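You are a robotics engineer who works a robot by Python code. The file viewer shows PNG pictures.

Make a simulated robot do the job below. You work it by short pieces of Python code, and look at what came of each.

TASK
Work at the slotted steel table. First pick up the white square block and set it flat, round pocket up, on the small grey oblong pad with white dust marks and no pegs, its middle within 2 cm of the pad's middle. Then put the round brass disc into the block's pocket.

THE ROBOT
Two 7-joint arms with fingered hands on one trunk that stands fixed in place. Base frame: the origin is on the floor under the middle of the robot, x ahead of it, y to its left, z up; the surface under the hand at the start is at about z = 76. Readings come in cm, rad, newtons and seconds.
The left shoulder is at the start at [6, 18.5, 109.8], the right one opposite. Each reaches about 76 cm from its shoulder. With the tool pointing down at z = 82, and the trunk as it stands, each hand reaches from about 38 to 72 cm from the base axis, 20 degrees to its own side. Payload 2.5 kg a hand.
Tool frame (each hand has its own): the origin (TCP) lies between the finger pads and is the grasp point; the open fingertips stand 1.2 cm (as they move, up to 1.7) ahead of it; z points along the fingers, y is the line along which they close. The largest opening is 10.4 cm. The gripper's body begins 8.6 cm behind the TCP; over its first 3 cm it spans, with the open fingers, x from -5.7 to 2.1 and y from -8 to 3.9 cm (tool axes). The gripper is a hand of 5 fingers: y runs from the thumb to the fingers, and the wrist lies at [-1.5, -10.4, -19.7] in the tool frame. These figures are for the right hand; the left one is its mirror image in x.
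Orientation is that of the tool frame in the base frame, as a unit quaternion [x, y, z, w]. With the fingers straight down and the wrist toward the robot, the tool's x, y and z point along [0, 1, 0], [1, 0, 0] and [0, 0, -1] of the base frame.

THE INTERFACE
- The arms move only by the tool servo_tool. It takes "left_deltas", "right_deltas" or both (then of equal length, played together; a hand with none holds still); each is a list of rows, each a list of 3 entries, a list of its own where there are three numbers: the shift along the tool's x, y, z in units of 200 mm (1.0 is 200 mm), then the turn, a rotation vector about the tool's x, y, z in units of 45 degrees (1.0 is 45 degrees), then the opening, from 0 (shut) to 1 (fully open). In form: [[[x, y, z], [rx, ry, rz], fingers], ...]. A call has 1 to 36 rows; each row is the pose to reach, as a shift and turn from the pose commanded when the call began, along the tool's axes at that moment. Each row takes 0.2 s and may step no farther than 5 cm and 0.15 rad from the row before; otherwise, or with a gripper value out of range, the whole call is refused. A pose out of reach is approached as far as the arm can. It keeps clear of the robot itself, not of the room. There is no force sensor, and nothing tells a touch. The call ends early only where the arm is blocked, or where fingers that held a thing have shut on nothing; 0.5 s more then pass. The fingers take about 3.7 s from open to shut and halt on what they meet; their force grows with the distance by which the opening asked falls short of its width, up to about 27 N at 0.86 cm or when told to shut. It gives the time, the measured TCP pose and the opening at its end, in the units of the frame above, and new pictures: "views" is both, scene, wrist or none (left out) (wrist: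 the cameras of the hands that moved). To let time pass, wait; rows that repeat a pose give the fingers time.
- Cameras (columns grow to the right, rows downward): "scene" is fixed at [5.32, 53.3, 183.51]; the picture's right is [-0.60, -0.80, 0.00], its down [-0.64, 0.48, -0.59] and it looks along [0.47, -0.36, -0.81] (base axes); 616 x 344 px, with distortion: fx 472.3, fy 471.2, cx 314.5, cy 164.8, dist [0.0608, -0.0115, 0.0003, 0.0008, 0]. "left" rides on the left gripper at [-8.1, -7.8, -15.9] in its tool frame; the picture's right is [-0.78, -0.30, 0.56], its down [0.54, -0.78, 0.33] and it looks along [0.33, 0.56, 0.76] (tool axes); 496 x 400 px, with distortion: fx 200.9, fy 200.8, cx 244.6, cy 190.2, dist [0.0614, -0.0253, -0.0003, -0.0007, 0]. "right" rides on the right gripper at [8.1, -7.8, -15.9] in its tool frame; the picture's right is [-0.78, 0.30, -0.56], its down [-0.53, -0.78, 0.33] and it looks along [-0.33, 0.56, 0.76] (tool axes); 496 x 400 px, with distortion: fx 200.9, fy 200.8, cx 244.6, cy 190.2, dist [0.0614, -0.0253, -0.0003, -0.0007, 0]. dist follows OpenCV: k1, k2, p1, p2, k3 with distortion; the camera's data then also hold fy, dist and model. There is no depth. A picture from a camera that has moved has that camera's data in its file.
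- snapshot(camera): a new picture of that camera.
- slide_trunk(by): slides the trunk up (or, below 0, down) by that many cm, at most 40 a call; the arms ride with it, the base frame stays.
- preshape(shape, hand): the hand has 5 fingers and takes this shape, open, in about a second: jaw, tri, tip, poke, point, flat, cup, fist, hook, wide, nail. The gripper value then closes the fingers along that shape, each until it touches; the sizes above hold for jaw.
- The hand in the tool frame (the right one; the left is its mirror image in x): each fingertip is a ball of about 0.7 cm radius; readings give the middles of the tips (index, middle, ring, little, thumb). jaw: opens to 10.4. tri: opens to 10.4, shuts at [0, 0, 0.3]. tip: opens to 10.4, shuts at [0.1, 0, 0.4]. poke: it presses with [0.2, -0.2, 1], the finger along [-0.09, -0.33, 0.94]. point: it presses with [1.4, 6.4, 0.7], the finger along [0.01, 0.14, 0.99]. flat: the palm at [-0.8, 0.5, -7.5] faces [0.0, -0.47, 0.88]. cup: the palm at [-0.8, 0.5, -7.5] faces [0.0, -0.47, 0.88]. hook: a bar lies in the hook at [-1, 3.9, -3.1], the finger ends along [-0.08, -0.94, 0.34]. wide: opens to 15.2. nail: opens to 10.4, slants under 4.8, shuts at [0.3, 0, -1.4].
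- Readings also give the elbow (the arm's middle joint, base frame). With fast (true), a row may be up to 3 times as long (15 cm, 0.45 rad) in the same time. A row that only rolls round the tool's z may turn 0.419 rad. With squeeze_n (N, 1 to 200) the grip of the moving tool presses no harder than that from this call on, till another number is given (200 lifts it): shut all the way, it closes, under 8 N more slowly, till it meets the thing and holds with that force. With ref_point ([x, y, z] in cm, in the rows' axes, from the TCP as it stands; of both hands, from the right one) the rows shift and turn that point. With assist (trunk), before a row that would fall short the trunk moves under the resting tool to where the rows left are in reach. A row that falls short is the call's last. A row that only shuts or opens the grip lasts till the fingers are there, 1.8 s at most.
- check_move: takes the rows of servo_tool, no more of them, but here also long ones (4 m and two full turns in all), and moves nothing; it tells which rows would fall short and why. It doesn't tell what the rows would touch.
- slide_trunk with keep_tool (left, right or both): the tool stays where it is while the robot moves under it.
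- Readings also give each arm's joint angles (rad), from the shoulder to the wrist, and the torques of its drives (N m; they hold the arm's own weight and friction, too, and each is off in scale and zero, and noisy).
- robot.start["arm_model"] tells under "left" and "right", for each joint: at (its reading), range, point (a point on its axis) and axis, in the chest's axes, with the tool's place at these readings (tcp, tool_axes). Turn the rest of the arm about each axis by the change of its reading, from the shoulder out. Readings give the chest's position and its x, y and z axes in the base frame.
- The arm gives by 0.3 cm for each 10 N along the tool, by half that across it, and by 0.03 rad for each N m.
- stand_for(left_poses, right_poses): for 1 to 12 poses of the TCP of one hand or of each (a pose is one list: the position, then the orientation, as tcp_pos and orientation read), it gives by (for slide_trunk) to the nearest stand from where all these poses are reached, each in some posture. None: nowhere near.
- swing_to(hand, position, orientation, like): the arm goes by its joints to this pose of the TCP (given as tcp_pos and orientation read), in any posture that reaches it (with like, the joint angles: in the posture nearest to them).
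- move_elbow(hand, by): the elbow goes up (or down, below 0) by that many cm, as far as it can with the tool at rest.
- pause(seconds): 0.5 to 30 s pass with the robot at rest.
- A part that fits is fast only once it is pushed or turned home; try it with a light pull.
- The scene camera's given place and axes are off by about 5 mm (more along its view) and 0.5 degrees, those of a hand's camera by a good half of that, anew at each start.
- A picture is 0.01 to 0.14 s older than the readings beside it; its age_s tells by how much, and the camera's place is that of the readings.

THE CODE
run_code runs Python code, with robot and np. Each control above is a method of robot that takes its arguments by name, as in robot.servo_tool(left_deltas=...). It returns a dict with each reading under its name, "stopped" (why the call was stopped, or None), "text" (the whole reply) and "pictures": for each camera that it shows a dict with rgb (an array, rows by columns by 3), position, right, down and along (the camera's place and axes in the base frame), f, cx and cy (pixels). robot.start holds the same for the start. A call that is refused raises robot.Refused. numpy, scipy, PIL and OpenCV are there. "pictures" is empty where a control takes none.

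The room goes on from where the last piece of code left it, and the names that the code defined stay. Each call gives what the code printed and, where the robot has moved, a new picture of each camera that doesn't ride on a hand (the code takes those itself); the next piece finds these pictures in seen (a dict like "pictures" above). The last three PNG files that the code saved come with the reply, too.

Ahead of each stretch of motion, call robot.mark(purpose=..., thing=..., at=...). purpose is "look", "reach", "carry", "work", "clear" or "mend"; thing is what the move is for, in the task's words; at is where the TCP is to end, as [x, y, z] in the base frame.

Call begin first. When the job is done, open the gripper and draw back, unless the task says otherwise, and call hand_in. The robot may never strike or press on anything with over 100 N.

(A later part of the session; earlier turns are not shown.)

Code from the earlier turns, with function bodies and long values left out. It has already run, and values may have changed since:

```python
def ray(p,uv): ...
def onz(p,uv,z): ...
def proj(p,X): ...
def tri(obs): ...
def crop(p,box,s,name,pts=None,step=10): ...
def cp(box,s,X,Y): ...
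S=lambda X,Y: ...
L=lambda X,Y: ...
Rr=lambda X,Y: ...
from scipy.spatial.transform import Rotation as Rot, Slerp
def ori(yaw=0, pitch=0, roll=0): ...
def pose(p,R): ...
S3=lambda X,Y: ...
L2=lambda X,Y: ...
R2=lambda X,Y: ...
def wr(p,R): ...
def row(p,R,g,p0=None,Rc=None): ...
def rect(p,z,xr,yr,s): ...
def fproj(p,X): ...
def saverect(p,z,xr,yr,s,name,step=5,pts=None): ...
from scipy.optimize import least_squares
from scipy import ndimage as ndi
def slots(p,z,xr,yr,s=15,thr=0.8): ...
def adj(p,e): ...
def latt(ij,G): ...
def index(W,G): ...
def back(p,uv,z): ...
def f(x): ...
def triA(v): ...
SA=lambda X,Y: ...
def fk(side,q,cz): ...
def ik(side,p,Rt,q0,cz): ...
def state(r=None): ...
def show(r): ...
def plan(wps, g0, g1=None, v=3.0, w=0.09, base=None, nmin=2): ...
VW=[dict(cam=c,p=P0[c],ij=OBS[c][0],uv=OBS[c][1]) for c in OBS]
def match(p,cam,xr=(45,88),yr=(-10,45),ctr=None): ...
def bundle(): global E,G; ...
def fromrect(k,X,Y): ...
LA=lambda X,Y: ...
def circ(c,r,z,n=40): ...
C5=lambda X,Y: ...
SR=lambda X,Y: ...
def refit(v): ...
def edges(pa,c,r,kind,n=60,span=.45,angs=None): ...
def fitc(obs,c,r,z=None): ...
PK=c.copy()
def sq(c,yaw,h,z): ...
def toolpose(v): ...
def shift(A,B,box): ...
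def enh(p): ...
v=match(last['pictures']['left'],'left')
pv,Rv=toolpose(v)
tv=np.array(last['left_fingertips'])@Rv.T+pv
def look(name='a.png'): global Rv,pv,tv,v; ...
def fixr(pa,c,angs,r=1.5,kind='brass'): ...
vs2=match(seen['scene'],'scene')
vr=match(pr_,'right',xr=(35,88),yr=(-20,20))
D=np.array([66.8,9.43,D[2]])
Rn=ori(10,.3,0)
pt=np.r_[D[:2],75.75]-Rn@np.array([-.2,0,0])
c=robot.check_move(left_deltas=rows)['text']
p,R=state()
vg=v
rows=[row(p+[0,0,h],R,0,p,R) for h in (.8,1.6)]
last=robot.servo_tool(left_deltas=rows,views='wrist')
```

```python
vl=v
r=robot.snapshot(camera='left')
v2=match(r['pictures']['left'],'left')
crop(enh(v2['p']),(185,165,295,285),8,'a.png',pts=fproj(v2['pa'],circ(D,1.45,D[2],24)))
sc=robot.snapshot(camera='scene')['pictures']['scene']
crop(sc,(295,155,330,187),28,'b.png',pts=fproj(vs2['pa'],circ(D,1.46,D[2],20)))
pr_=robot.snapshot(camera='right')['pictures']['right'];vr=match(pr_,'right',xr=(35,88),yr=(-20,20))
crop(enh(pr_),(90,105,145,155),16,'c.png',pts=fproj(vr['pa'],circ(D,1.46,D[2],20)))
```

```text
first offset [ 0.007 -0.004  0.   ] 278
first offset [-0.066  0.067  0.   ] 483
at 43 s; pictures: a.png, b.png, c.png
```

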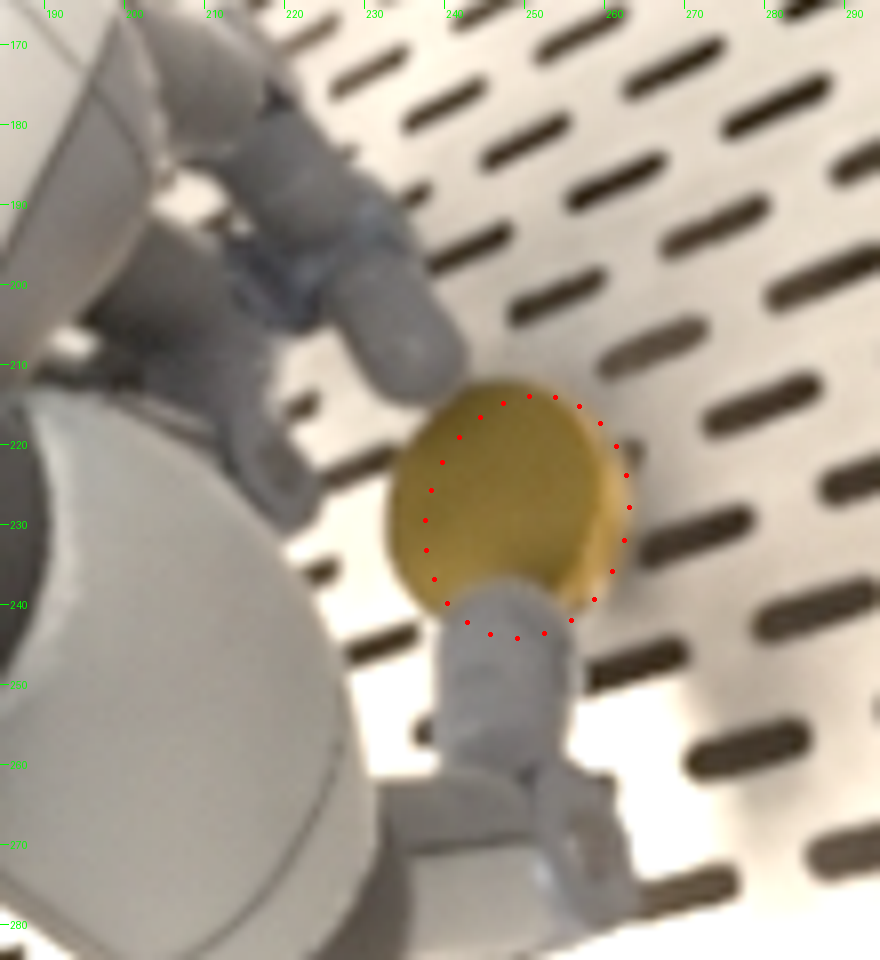

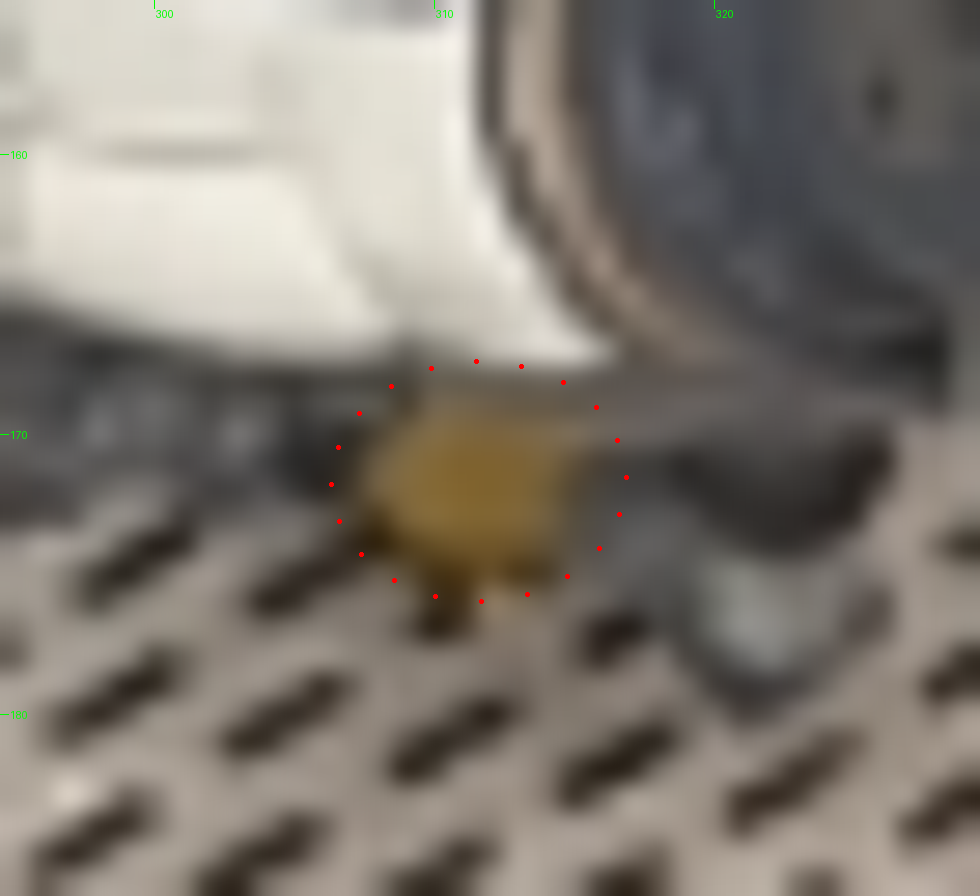

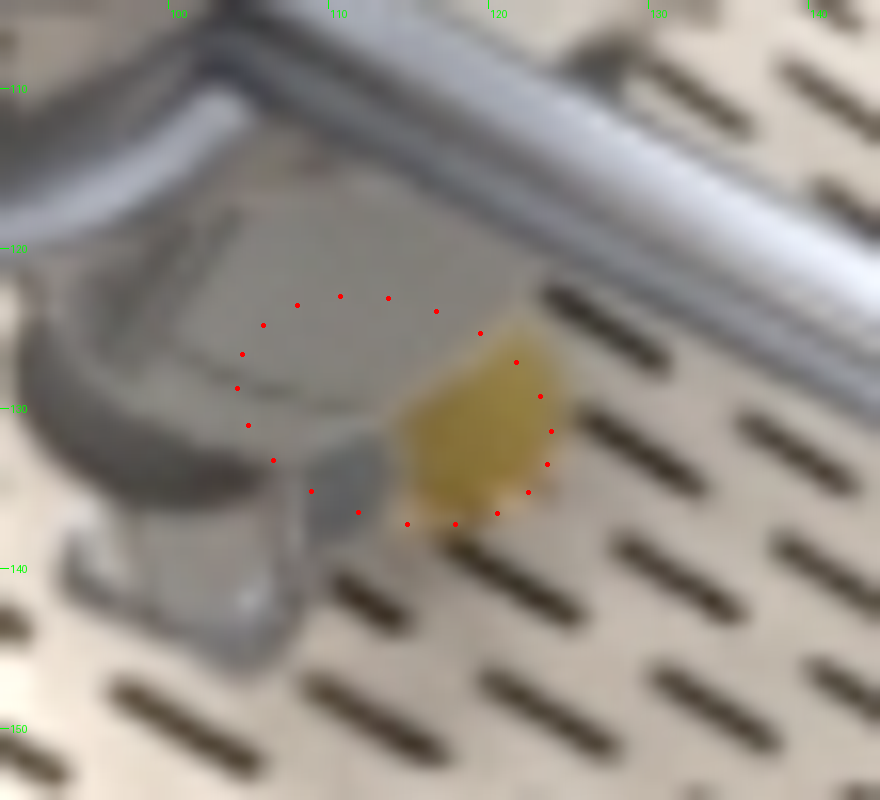

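```python
crop(v2['p'],(222,200,272,250),20,'a.png')
crop(vg['p'],(218,198,268,248),20,'b.png')
def brassmask(p):
    im=p['rgb'].astype(np.float32);return (im[...,0]+im[...,1]-2*im[...,2])/(im.sum(2)+60)*200
Ls=[cp((185,165),8,*q) for q in [(387,520),(392,480),(408,440),(430,410),(465,385),(500,378),(540,385),(575,415),(596,460),(598,505),(585,548),(392,560),(410,597)]]
Rs_=[cp((90,105),16,*q) for q in [(535,325),(560,365),(568,410),(560,450),(530,485),(490,505),(450,510)]]
Ss=[cp((295,155),28,*q) for q in [(400,545),(450,572),(500,572),(545,555)]]
def dfit(obs,x0,r=1.45,tiltw=.1):
    def f(x):
        n=Rot.from_rotvec([x[3],x[4],0]).apply([0,0,1]);res=[]
        for pa,uvs,w in obs:
            for uv in uvs:
                o,d=ray(pa,uv);X=o+d*((x[:3]-o)@n)/(d@n);res.append((np.linalg.norm(X-x[:3])-r)/w)
        return np.r_[res,x[3:5]/tiltw]
    s=least_squares(f,x0);return s.x,np.std(s.fun),np.sqrt(np.diag(np.linalg.inv(s.jac.T@s.jac)))
x_,e,sd=dfit([(v2['pa'],Ls,.04),(vr['pa'],Rs_,.08),(vs2['pa'],Ss,.12)],[66.8,9.4,77.4,0,0],tiltw=1)
print(x_[:3],np.degrees(x_[3:]),e,sd,'in tool',Rv.T@(x_[:3]-pv))
```

```text
[66.739  9.359 77.49 ] [ 0.77  -5.593] 0.9358132750776773 [0.051 0.046 0.084 0.026 0.032] in tool [-0.338 -0.05  -0.582]
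at 43 s; pictures: a.png, b.png
```

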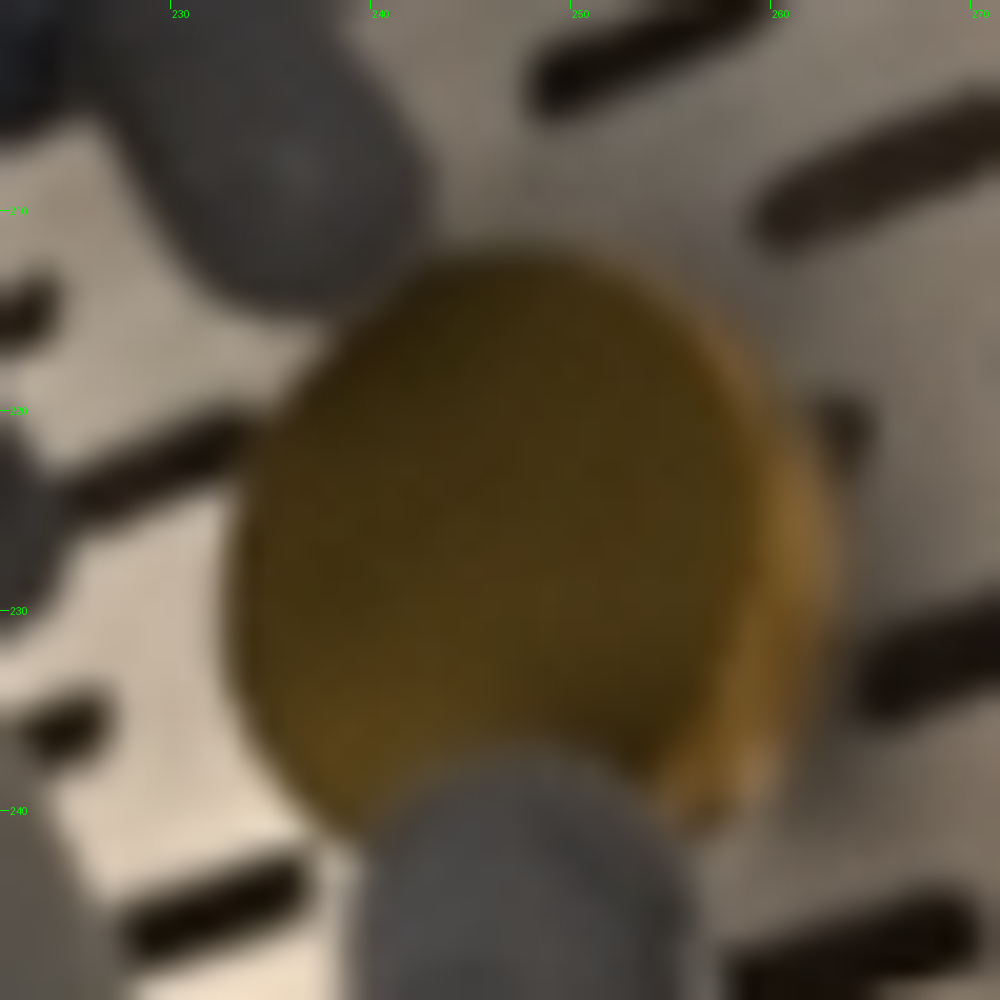

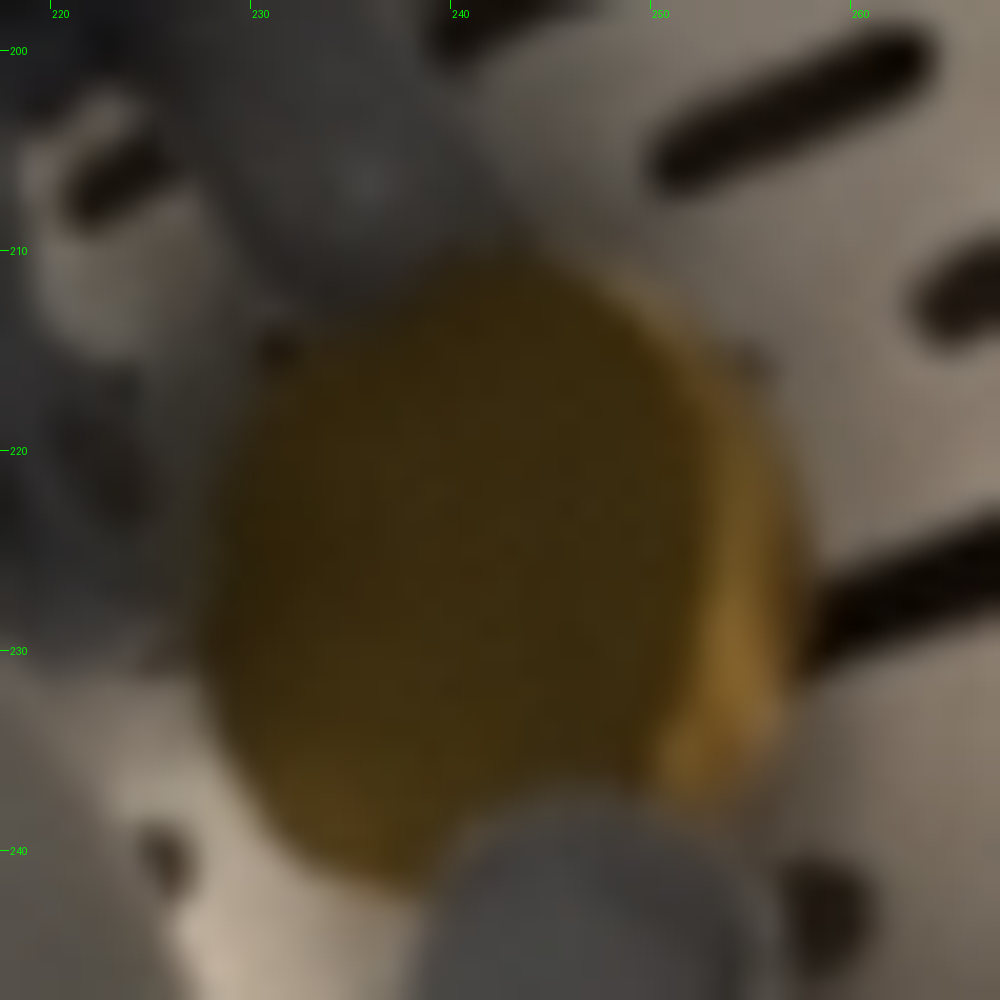

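```python
gr=lambda p:p['rgb'].astype(np.float32).mean(2)
ims=[vl['p'],v2['p']]+[robot.snapshot(camera='left')['pictures']['left'] for i in range(3)]
for q_ in ims[1:]: print(shift(gr(ims[0]),gr(q_),(230,224,238,240)),shift(gr(ims[0]),gr(q_),(242,209,262,236)),shift(gr(ims[0]),gr(q_),(228,200,244,215)),shift(gr(ims[0]),gr(q_),(238,243,258,262)))
```

```text
[ 0.001  0.003  0.973 -0.344] [-0.    -0.008  0.968 -0.281] [ 0.001  0.002  0.967 -0.158] [ 0.    -0.001  0.972 -0.517]
[-0.     0.004  0.988 -0.009] [ 0.003  0.001  0.989 -0.191] [ 0.     0.001  0.986 -0.062] [-0.001  0.007  0.989 -0.223]
[ 0.002  0.011  0.995 -0.021] [-0.002  0.02   0.993  0.045] [0.001 0.03  0.989 0.223] [-0.     0.007  0.994  0.011]
[0.001 0.002 1.019 0.398] [ 0.029 -0.066  1.011  0.624] [-0.007 -0.037  1.021  0.227] [-0.001  0.002  1.022  0.04 ]
at 43 s; pictures: none, as the robot has not moved
```

```python
dtool=Rv.T@(x_[:3]-pv);ntool=Rv.T@Rot.from_rotvec([x_[3],x_[4],0]).apply([0,0,1])
p,R=state();Rq=ori(18,-2,0)
ph=np.array([PK[0],PK[1],PK[2]+.68+1.0])-Rq@dtool;print(ph)
rows,ps=plan([(66.6,13,77.8),(66.2,15,83.5),(65.3,26,83.3),ph+[0,-1.5,.6],ph,Rq],0,v=1.8,base=(pv,R))
print([q[0].round(1).tolist() for q in ps])
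c=robot.check_move(left_deltas=rows)['text'];print(c)
if c.startswith('every'):
    last=robot.servo_tool(left_deltas=rows,views='both');show(last);look()
    crop(v['p'],(185,165,315,295),7,'a.png',pts=list(fproj(v['pa'],circ(PK,1.56,PK[2],24))))
    crop(last['pictures']['scene'],(210,180,280,250),14,'b.png')
    print(shift(gr(ims[0]),gr(v['p']),(245,216,261,236)))
```

```text
[64.75  32.933 81.968]
[[66.7, 10.0, 77.0], [66.7, 10.9, 77.5], [66.6, 12.2, 78.4], [66.4, 13.8, 79.5], [66.2, 15.9, 80.5], [66.0, 18.2, 81.4], [65.8, 20.7, 82.1], [65.5, 23.3, 82.5], [65.3, 25.8, 82.7], [65.1, 28.1, 82.6], [64.9, 30.1, 82.5], [64.8, 31.6, 82.3], [64.8, 32.6, 82.1], [64.7, 32.9, 82.0]]
every row is in reach
left fingertips at the last pose, as now bent (base frame): [[66.6, 33.4, 83.2], [64.5, 33.8, 87.6], [63.6, 35.2, 88.3], [63.3, 36.4, 88.8], [62.9, 32.2, 83.4]]
stopped None
time 45.9
left_tcp_pos [64.8, 32.95, 81.97]
left_orientation [0.589, 0.808, -0.015, -0.01]
left_grip_width 2.17
left_fingertips [[-0.23, 1.81, -1.33], [0.92, -0.21, -5.66], [2.58, -0.61, -6.44], [3.76, -0.56, -6.87], [-0.18, -2.14, -1.47]]
left_joint angles [1.351, 0.492, -0.637, 0.744, 0.602, -1.344, 0.307]
left_joint torques [17.08, 1.16, 2.17, 3.46, -0.17, 0.69, -0.01]
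left_elbow [30.24, 30.2, 94.06]
right_tcp_pos [52.05, -10.05, 99.15]
right_elbow [29.87, -29.44, 103.7]
chest position [-0.01, -0.07, 97.81]
tips base [[66.64, 33.3, 83.23], [64.51, 33.83, 87.63], [63.65, 35.3, 88.42], [63.35, 36.44, 88.85], [62.87, 32.14, 83.52]]
first offset [-0.217  0.085  0.   ] 263
vision [64.933 32.859 82.071] [[66.769 33.211 83.337]
 [63.    32.052 83.616]] [64.885 32.632 83.477]
[-0.03   1.098  0.393 26.294]
at 46 s; pictures: scene, a.png, b.png
```

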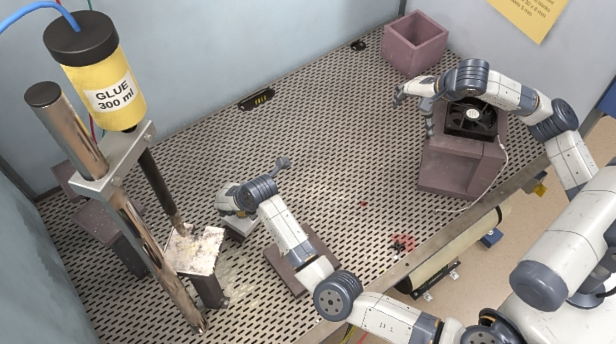

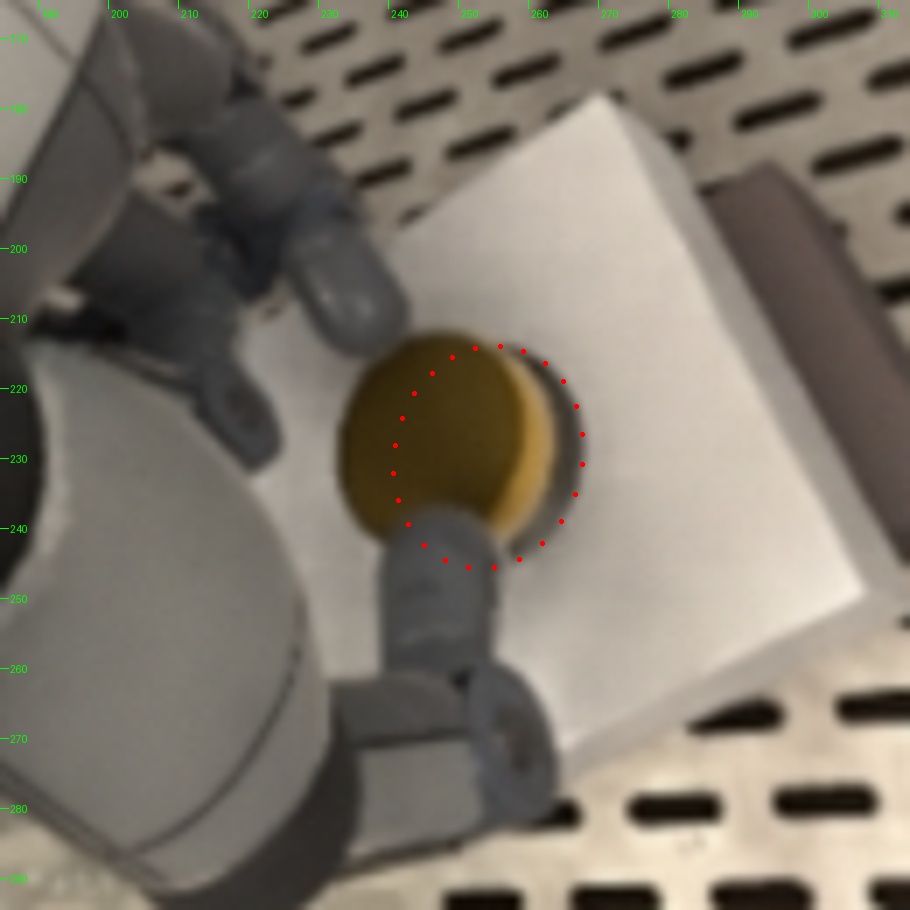

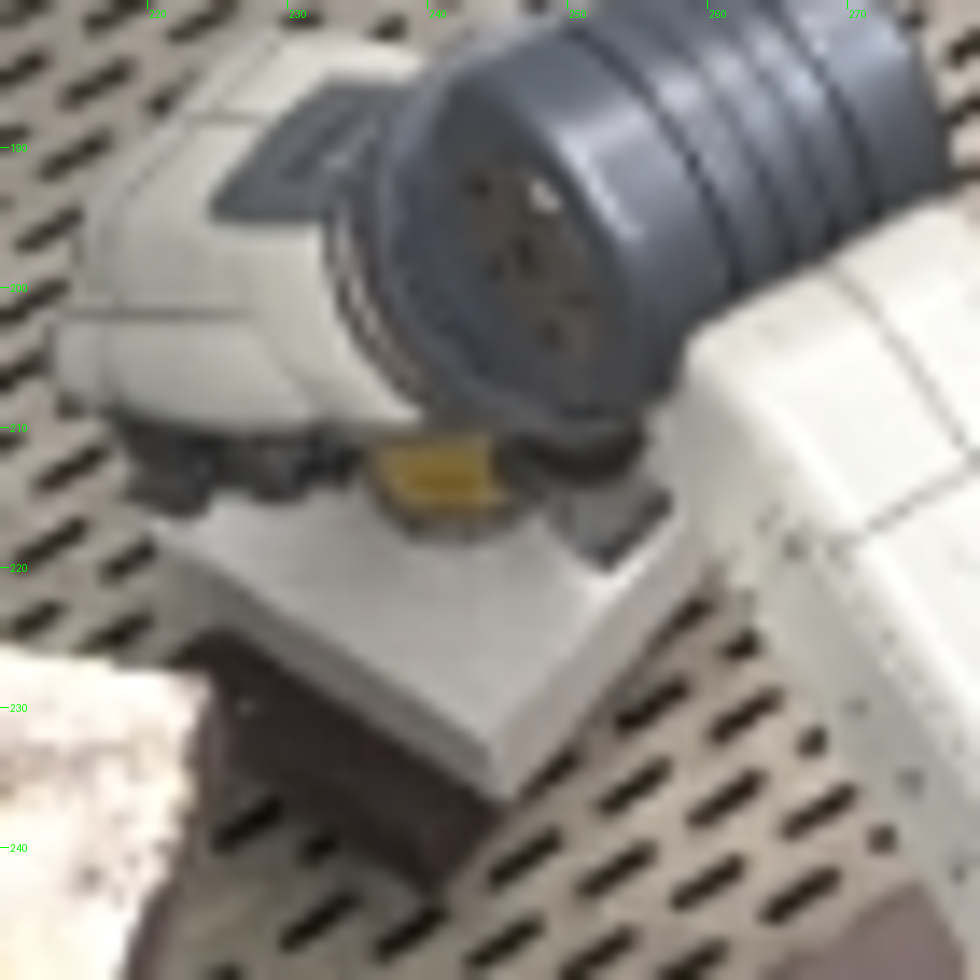

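```python
vh=v;vs3=match(last['pictures']['scene'],'scene')
dc=pv+Rv@dtool;dn=Rv@ntool;print('pred',dc,dn,'pocket',PK)
def circn(c,n,r,angs):
    Q=Rot.align_vectors([n],[[0,0,1]])[0];a=np.radians(angs)
    return c+Q.apply(np.stack([r*np.cos(a),r*np.sin(a),0*a],1))
def edgesn(pa,c,n,r,angs,sign=1,span=.22,ch=None):
    ch=pa['rgb'].astype(np.float32)@[.299,.587,.114] if ch is None else ch;out=[]
    for a in angs:
        X=np.array([circn(c,n,rr,np.array([float(a)]))[0] for rr in (r-span,r+span)]);X=np.linspace(X[0],X[1],61);uv=fproj(pa,X)
        g=sign*ndi.gaussian_filter1d(ndi.map_coordinates(ch,[uv[:,1],uv[:,0]],order=3),3,order=1,mode='nearest');k=np.argmax(g)
        if 6<k<54: out.append(uv[k])
    return out
top1=edgesn(v['pa'],dc,dn,1.45,np.r_[np.arange(-22,12,4),np.arange(48,165,4)])
top2=edgesn(v['pa'],dc,dn,1.45,np.arange(-140,-40,4))
bot=edgesn(v['pa'],dc-.68*dn,dn,1.45,np.arange(-150,-65,4),sign=-1)
pk=edgesn(v['pa'],PK,np.array([0,0,1.]),1.56,np.arange(-150,-35,4))
pks=edgesn(vs3['pa'],PK,np.array([0,0,1.]),1.56,np.arange(100,190,6),span=.4)
print('pocket radii',np.linalg.norm(back(v['pa'],pk,PK[2])[:,:2]-PK[:2],axis=1)[::3],np.linalg.norm(back(vs3['pa'],pks,PK[2])[:,:2]-PK[:2],axis=1)[::2])
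def rres(pa,uvs,c,n,r):
    out=[]
    for uv in uvs:
        o,d=ray(pa,uv);X=o+d*((c-o)@n)/(d@n);out.append(np.linalg.norm(X-c)-r)
    return np.array(out)
def f(x):
    n=Rot.from_rotvec([x[3],x[4],0]).apply([0,0,1])
    return np.r_[rres(v['pa'],top1+top2,x[:3],n,x[5])/.03,rres(v['pa'],bot,x[:3]-x[6]*n,n,x[5])/.03,(x[2]-dc[2])/.02]
s=least_squares(f,np.r_[dc,0,0,1.45,.68],loss='soft_l1');y=s.x;n_=Rot.from_rotvec([y[3],y[4],0]).apply([0,0,1])
print(y[:3],np.degrees(y[3:5]),y[5:],np.std(s.fun),'bottom centre',y[:3]-y[6]*n_)
A_=np.arange(0,360,12.)
crop(v['p'],(225,205,275,255),20,'a.png',pts=list(fproj(v['pa'],circn(y[:3],n_,y[5],A_)))+list(fproj(v['pa'],circn(y[:3]-y[6]*n_,n_,y[5],A_)))+pk)
crop(vs3['p'],(230,203,255,224),38,'b.png',pts=list(fproj(vs3['pa'],circn(y[:3],n_,y[5],A_)))+list(fproj(vs3['pa'],circn(y[:3]-y[6]*n_,n_,y[5],A_[5:19])))+pks)
# disc radius and thickness as it lay on the table
w=VW[-1];t1=edgesn(w['pa'],D,np.array([0,0,1.]),1.45,np.r_[np.arange(-150,-15,4),np.arange(60,110,4),np.arange(130,190,4)])
s=least_squares(lambda x:rres(w['pa'],t1,np.r_[x[:2],D[2]],np.array([0,0,1.]),x[2])/.03,[D[0],D[1],1.45],loss='cauchy');print('on table',s.x,np.median(abs(s.fun)))
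```

```text
first offset [ 0.004 -0.032  0.   ] 541
pred [65.008 32.529 82.655] [-0.055 -0.01   0.998] pocket [64.826 32.602 80.872]
pocket radii [1.575 1.553 1.56  1.567 1.56  1.56  1.582 1.545 1.553 1.553] [1.533 1.573 1.6   1.573 1.56  1.6   1.64  1.613]
[64.758 32.456 82.656] [1.359 0.462] [1.449 0.88 ] 2.597039006651371 bottom centre [64.751 32.477 81.777]
on table [66.742  9.478  1.456] 0.6193096248640988
at 46 s; pictures: a.png, b.png
```

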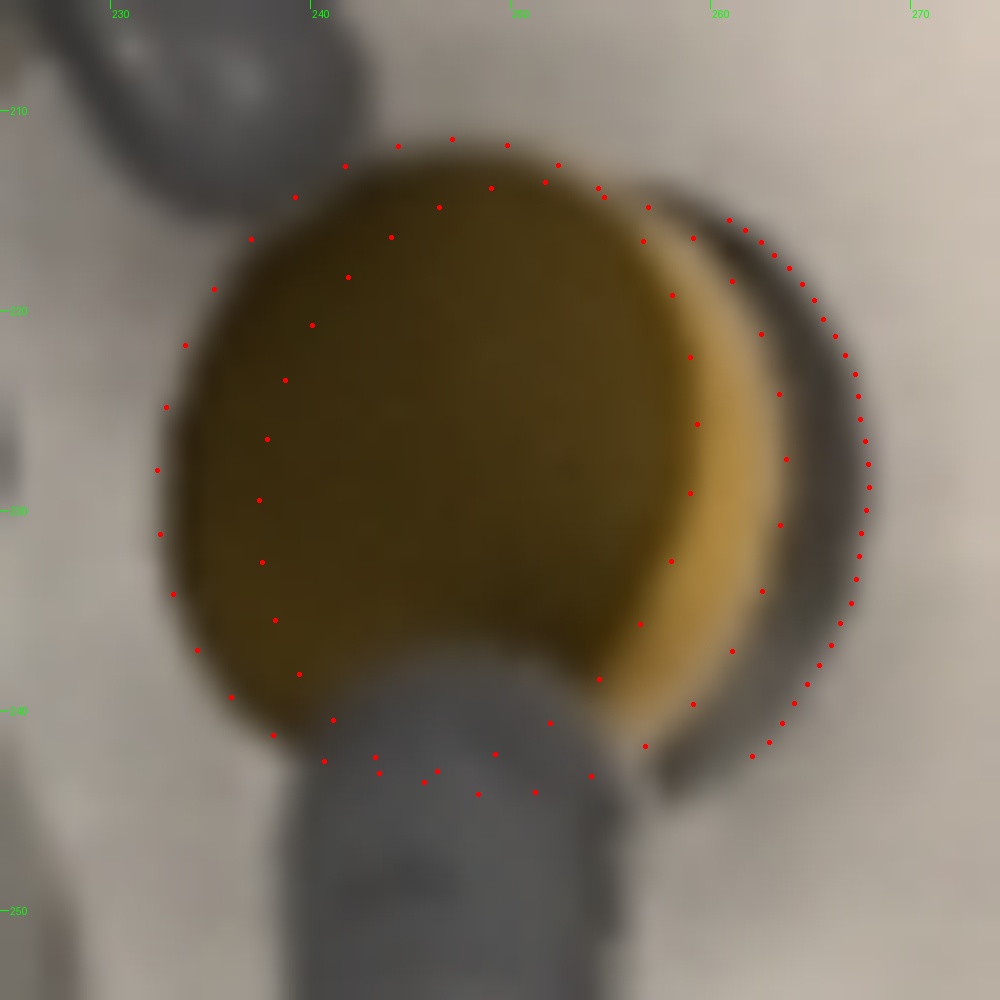

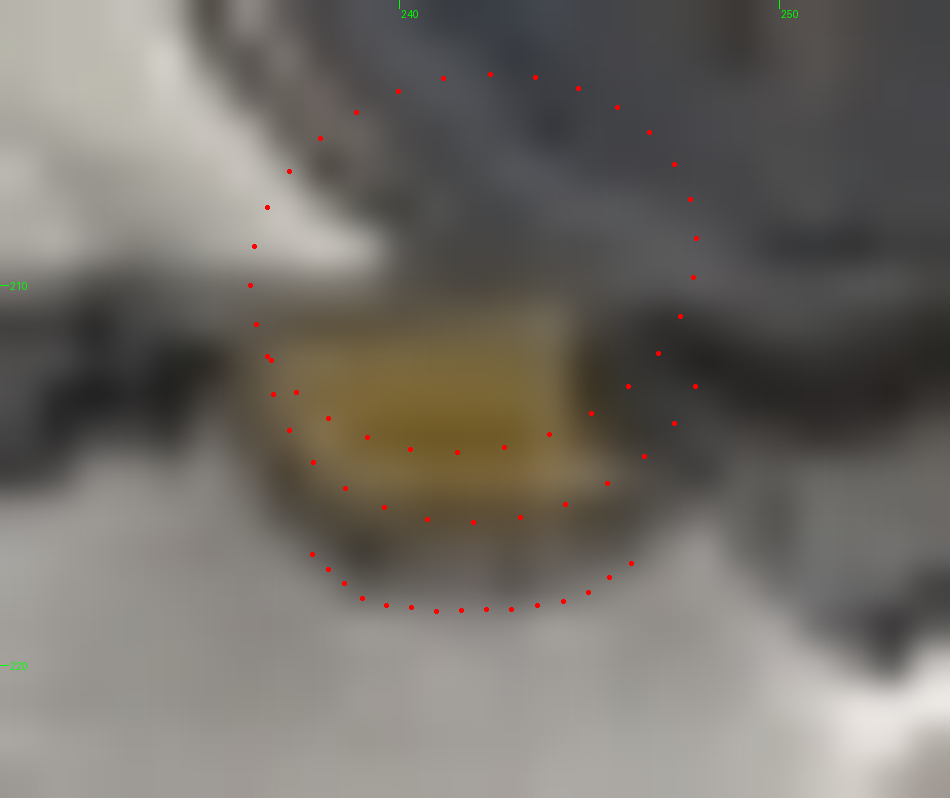

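```python
def heldfit(v,y,zc):
    for it in range(3):
        n_=Rot.from_rotvec([y[3],y[4],0]).apply([0,0,1])
        top=edgesn(v['pa'],y[:3],n_,y[5],np.r_[np.arange(-140,8,3),np.arange(45,160,3)],span=.25)
        bot=edgesn(v['pa'],y[:3]-y[6]*n_,n_,y[5],np.arange(-135,-35,4),sign=-1)
        def f(x):
            n=Rot.from_rotvec([x[3],x[4],0]).apply([0,0,1])
            return np.r_[rres(v['pa'],top,x[:3],n,x[5])/.02,rres(v['pa'],bot,x[:3]-x[6]*n,n,x[5])/.03,(x[2]-zc)/.002]
        s=least_squares(f,y,loss='soft_l1');y=s.x
    n_=Rot.from_rotvec([y[3],y[4],0]).apply([0,0,1])
    print(y[:3],np.degrees(y[3:5]),y[5:],np.median(abs(s.fun)),len(top),len(bot),'bottom centre',y[:3]-y[6]*n_);return y,n_
y,n_=heldfit(v,y,82.68)
crop(v['p'],(225,205,275,255),20,'a.png',pts=list(fproj(v['pa'],circn(y[:3],n_,y[5],A_)))+list(fproj(v['pa'],circn(y[:3]-y[6]*n_,n_,y[5],A_))))
crop(vs3['p'],(230,203,255,224),38,'b.png',pts=list(fproj(vs3['pa'],circn(y[:3],n_,y[5],A_)))+list(fproj(vs3['pa'],circn(y[:3]-y[6]*n_,n_,y[5],A_[5:19]))))
crop(v2['p'],(225,205,275,255),20,'c.png',pts=list(fproj(v['pa'],circn(y[:3],n_,y[5],A_))))
```

```text
[64.725 32.436 82.68 ] [0.636 2.894] [1.454 0.834] 0.40916231019185734 89 25 bottom centre [64.683 32.445 81.847]
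at 46 s; pictures: a.png, b.png, c.png
```

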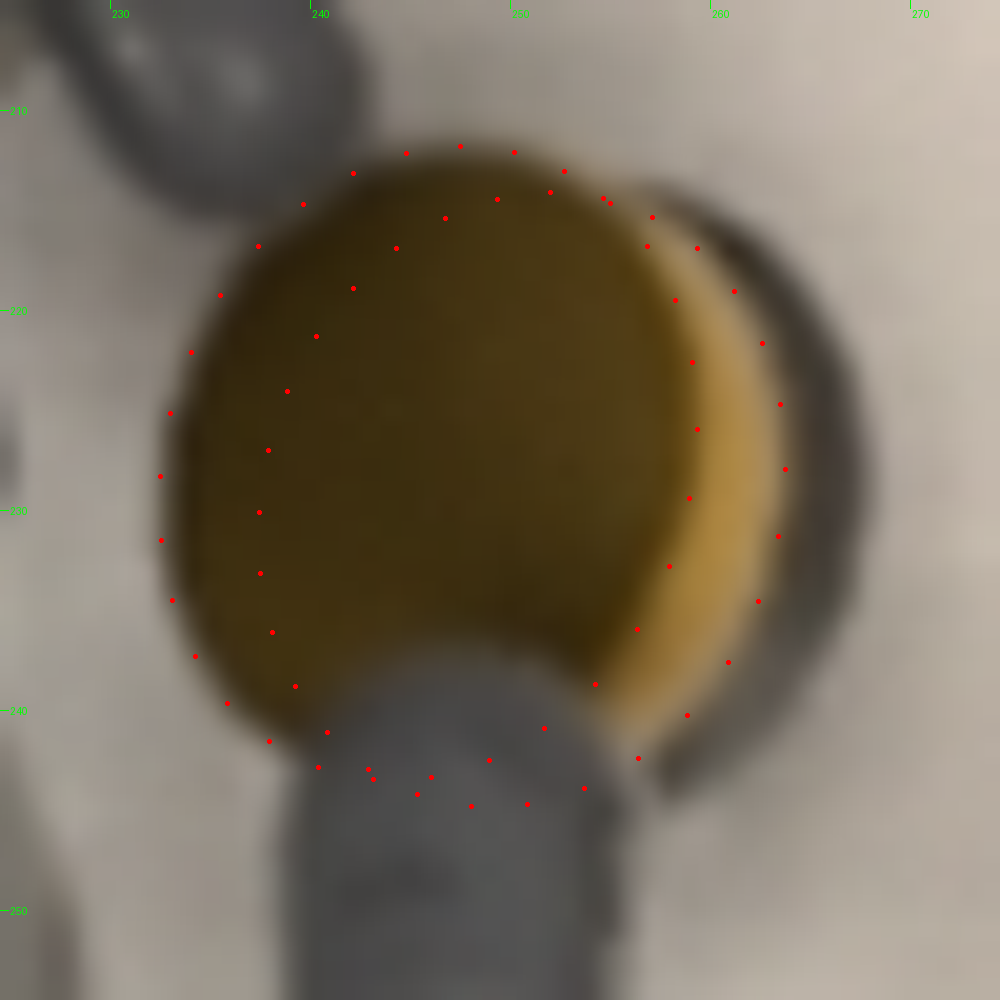

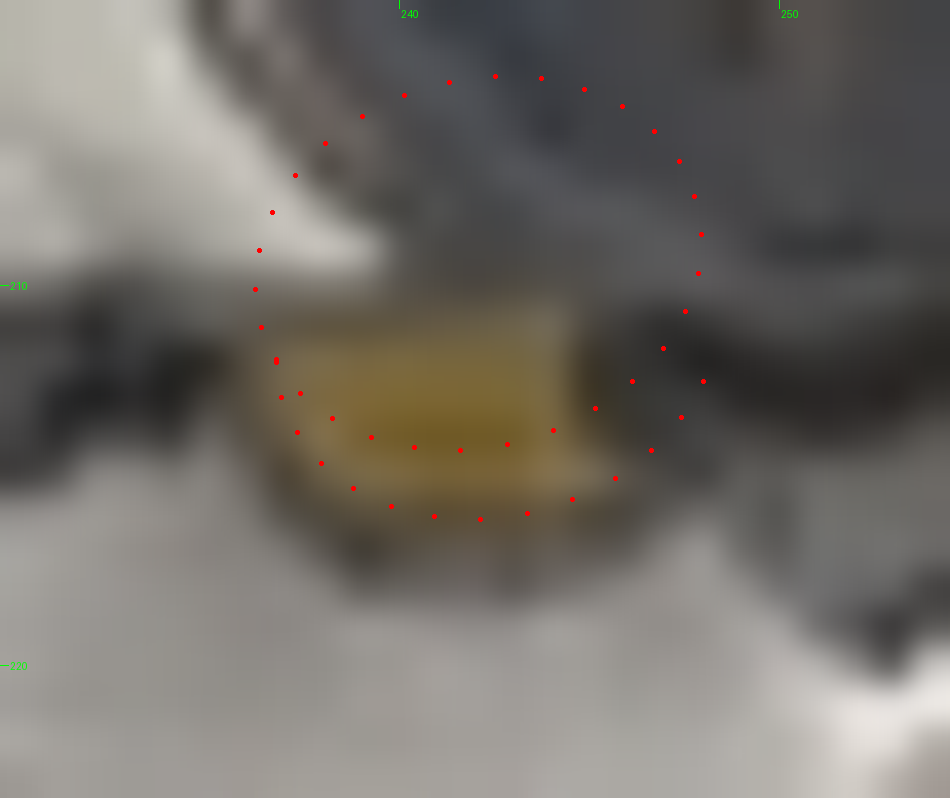

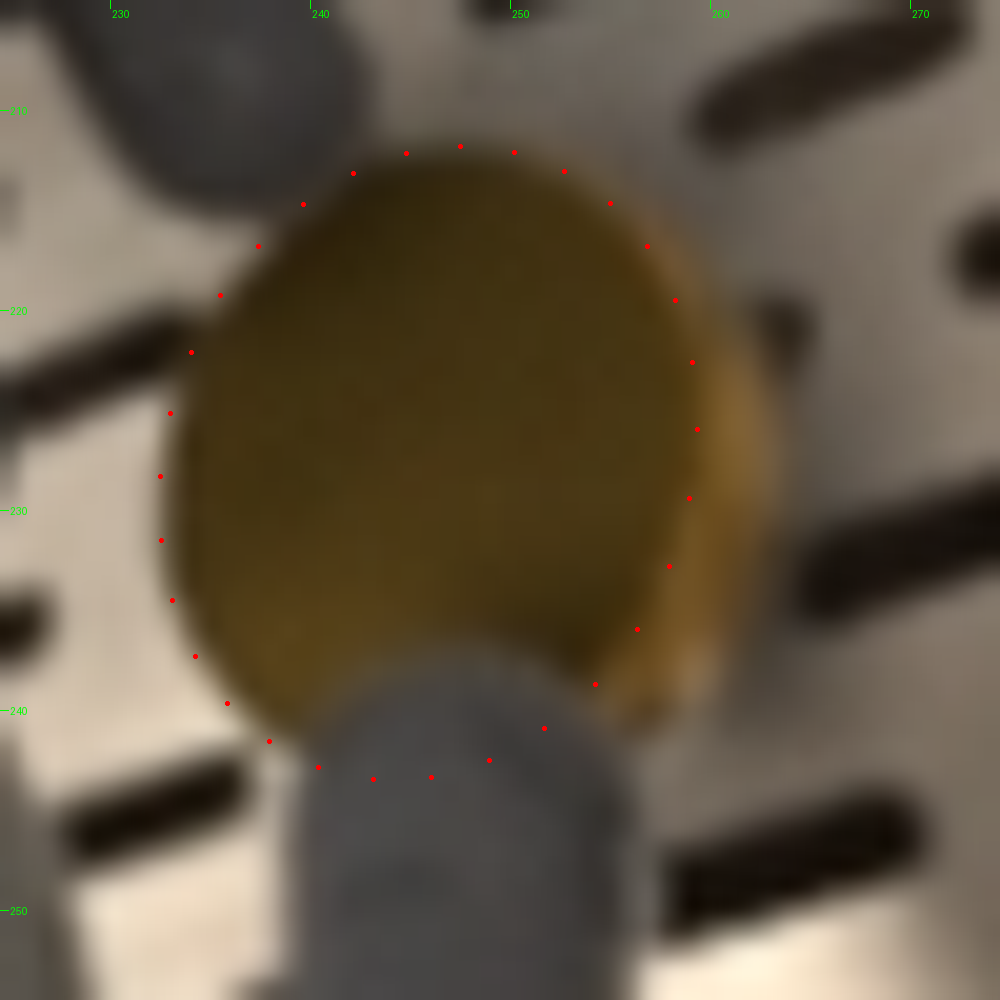

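```python
Mc=lambda pa:np.stack([pa['right'],pa['down'],pa['along']],1)
dcam=Mc(v2['pa']).T@(x_[:3]-v2['pa']['position']);dcam2=Mc(v['pa']).T@(y[:3]-v['pa']['position'])
print(dcam,dcam2,v['pa']['position']+Mc(v['pa'])@dcam)
for k_ in (.98,.99,1,1.01,1.02):
    c_=v2['pa']['position']+Mc(v2['pa'])@dcam2*k_;nn=Mc(v2['pa'])@Mc(v['pa']).T@n_
    print(k_,c_,rres(vr['pa'],Rs_,c_,nn,1.455),rres(vs2['pa'],Ss,c_,nn,1.455),v['pa']['position']+Mc(v['pa'])@dcam2*k_)
```

```text
[ 0.105  3.448 18.655] [ 0.076  3.396 18.468] [64.751 32.514 82.501]
0.98 [66.572  9.101 77.97 ] [-0.051 -0.091 -0.109 -0.05   0.043  0.145  0.196] [0.642 0.729 0.634 0.441] [64.64  32.243 82.991]
0.99 [66.634  9.192 77.818] [-0.004 -0.035 -0.05   0.004  0.084  0.171  0.21 ] [0.488 0.589 0.514 0.348] [64.683 32.34  82.835]
1 [66.696  9.283 77.666] [0.043 0.021 0.009 0.057 0.125 0.199 0.225] [0.335 0.452 0.4   0.263] [64.725 32.436 82.68 ]
1.01 [66.758  9.374 77.514] [0.092 0.078 0.068 0.111 0.168 0.228 0.243] [0.182 0.318 0.292 0.19 ] [64.768 32.532 82.525]
1.02 [66.82   9.466 77.362] [0.141 0.135 0.127 0.166 0.211 0.258 0.261] [0.03  0.188 0.192 0.129] [64.811 32.629 82.369]
at 46 s; pictures: none, as the robot has not moved
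```

```python
dcamT=dcam2*1.003;ncam=Mc(v['pa']).T@n_;dcamB=dcamT-.82*ncam
def held(v): return v['pa']['position']+Mc(v['pa'])@dcamT,v['pa']['position']+Mc(v['pa'])@dcamB
top_,bot_=held(v);d=PK+np.array([-.04,-.06,.2])-bot_;print(d)
p,R=state()
last=robot.servo_tool(left_deltas=[row(p+d*[1,1,.55],R,0,p,R),row(p+d,R,0,p,R)],views='both');show(last)
v=match(last['pictures']['left'],'left');top_,bot_=held(v);print(top_-PK,bot_-PK)
crop(v['p'],(220,200,280,260),16,'a.png',pts=list(fproj(v['pa'],circ(PK,1.56,PK[2],30)))+list(fproj(v['pa'],circn(top_,Mc(v['pa'])@ncam,1.455,A_))))
crop(last['pictures']['scene'],(230,203,255,224),38,'b.png',pts=fproj(vs3['pa'],circn(bot_,n_,1.455,A_)))
```

```text
[ 0.089  0.068 -0.743]
stopped None
time 46.6
left_tcp_pos [64.68, 33.13, 81.24]
left_orientation [0.589, 0.808, -0.015, -0.011]
left_grip_width 2.17
left_fingertips [[-0.23, 1.81, -1.33], [0.92, -0.21, -5.66], [2.58, -0.61, -6.44], [3.76, -0.56, -6.87], [-0.18, -2.14, -1.47]]
left_joint angles [1.337, 0.492, -0.635, 0.74, 0.6, -1.326, 0.307]
left_joint torques [16.21, 1.51, 2.41, 3.3, -0.2, 0.69, 0.0]
left_elbow [29.9, 30.15, 93.92]
right_tcp_pos [52.04, -10.04, 99.15]
right_elbow [29.87, -29.44, 103.7]
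chest position [-0.02, -0.07, 97.81]
tips base [[66.52, 33.48, 82.5], [64.4, 34.01, 86.9], [63.54, 35.47, 87.7], [63.24, 36.62, 88.13], [62.75, 32.32, 82.79]]
first offset [-0.203  0.058  0.   ] 259
[-0.02  -0.033  1.007] [-0.061 -0.024  0.188]
at 47 s; pictures: scene, a.png, b.png
```

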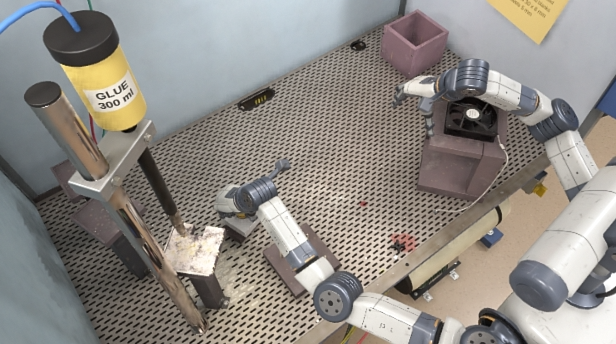

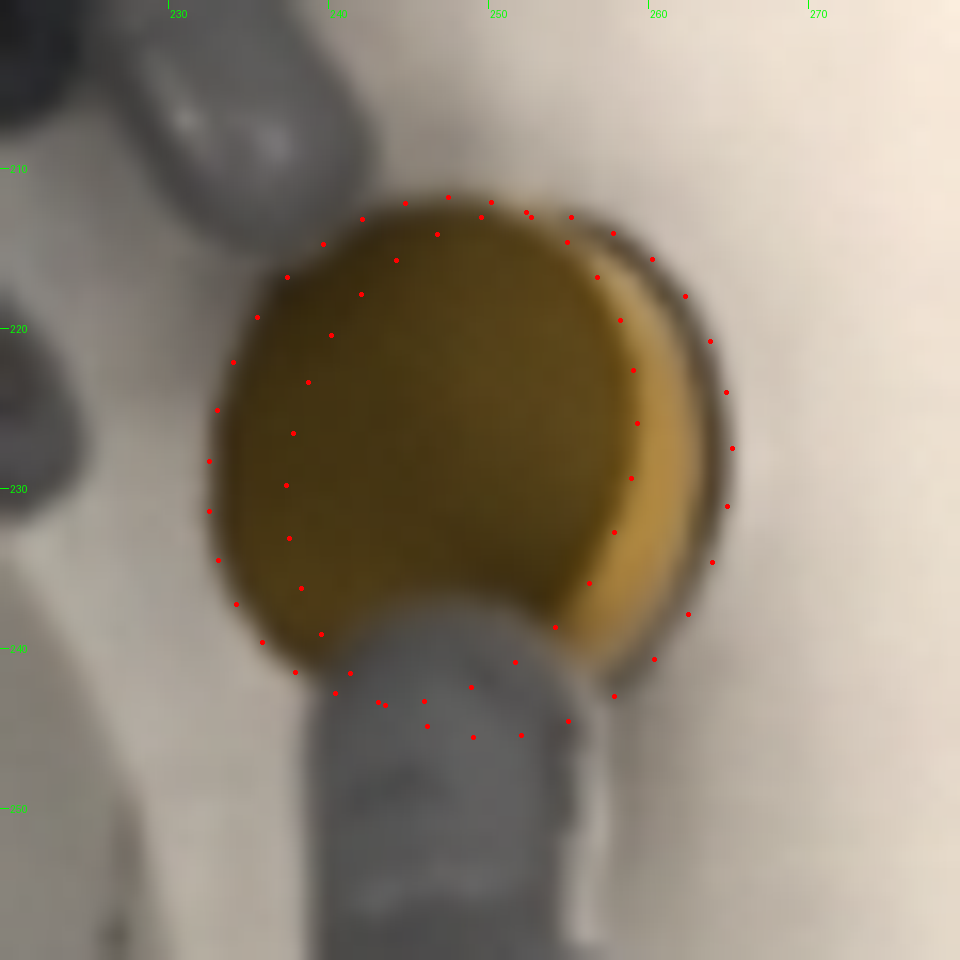

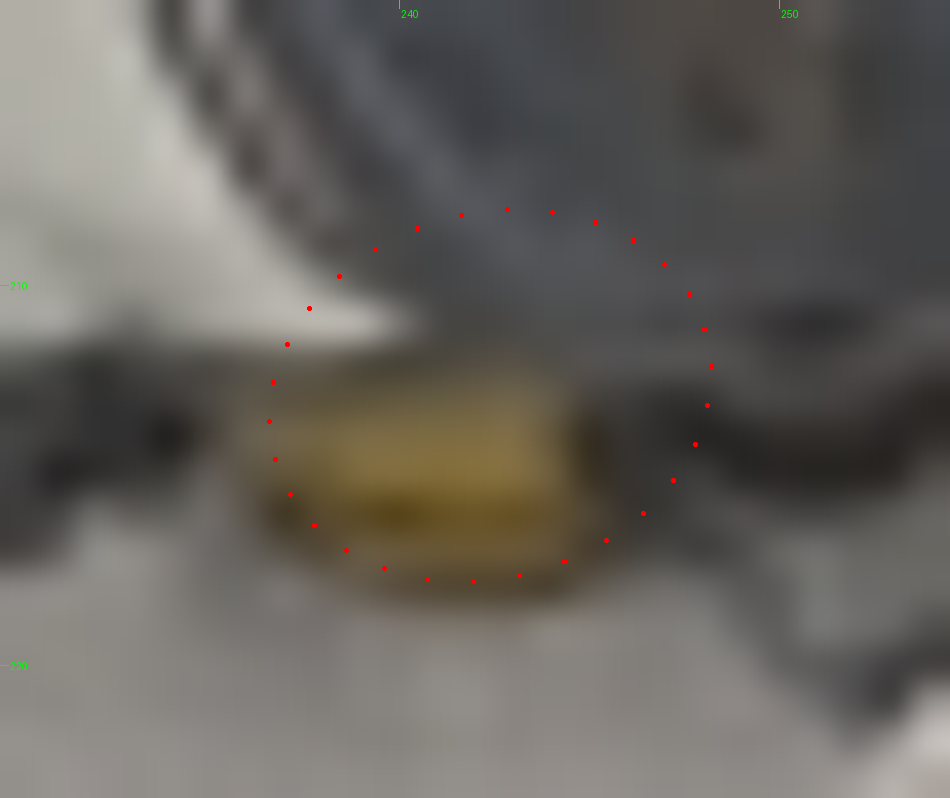

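```python
p,R=state()
last=robot.servo_tool(left_deltas=[row(p+d_,R,0,p,R) for d_ in ([.04,.025,-.2],[.045,.03,-.5],[.045,.03,-.78])],views='both');show(last)
v=match(last['pictures']['left'],'left');top_,bot_=held(v);print(top_-PK,bot_-PK)
crop(v['p'],(220,200,280,260),16,'a.png',pts=list(fproj(v['pa'],circ(PK,1.56,PK[2],30)))+list(fproj(v['pa'],circn(top_,Mc(v['pa'])@ncam,1.455,A_))))
crop(last['pictures']['scene'],(230,203,255,224),38,'b.png')
```

```text
stopped None
time 47.6
left_tcp_pos [64.86, 32.99, 80.36]
left_orientation [0.589, 0.808, -0.014, -0.01]
left_grip_width 2.17
left_fingertips [[-0.14, 1.69, -1.33], [0.92, -0.21, -5.66], [2.58, -0.61, -6.44], [3.76, -0.56, -6.87], [-0.18, -2.14, -1.47]]
left_joint angles [1.325, 0.49, -0.635, 0.735, 0.597, -1.309, 0.309]
left_joint torques [15.29, 1.6, 2.24, 3.22, -0.11, 0.64, -0.06]
left_elbow [29.91, 30.13, 93.64]
right_tcp_pos [52.04, -10.05, 99.15]
right_elbow [29.87, -29.44, 103.7]
chest position [-0.02, -0.07, 97.81]
tips base [[66.55, 33.39, 81.63], [64.56, 33.86, 86.02], [63.7, 35.33, 86.82], [63.4, 36.47, 87.24], [62.93, 32.18, 81.9]]
first offset [-0.14   0.126  0.   ] 252
[ 0.075 -0.043  0.306] [ 0.035 -0.033 -0.513]
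at 48 s; pictures: scene, a.png, b.png
```

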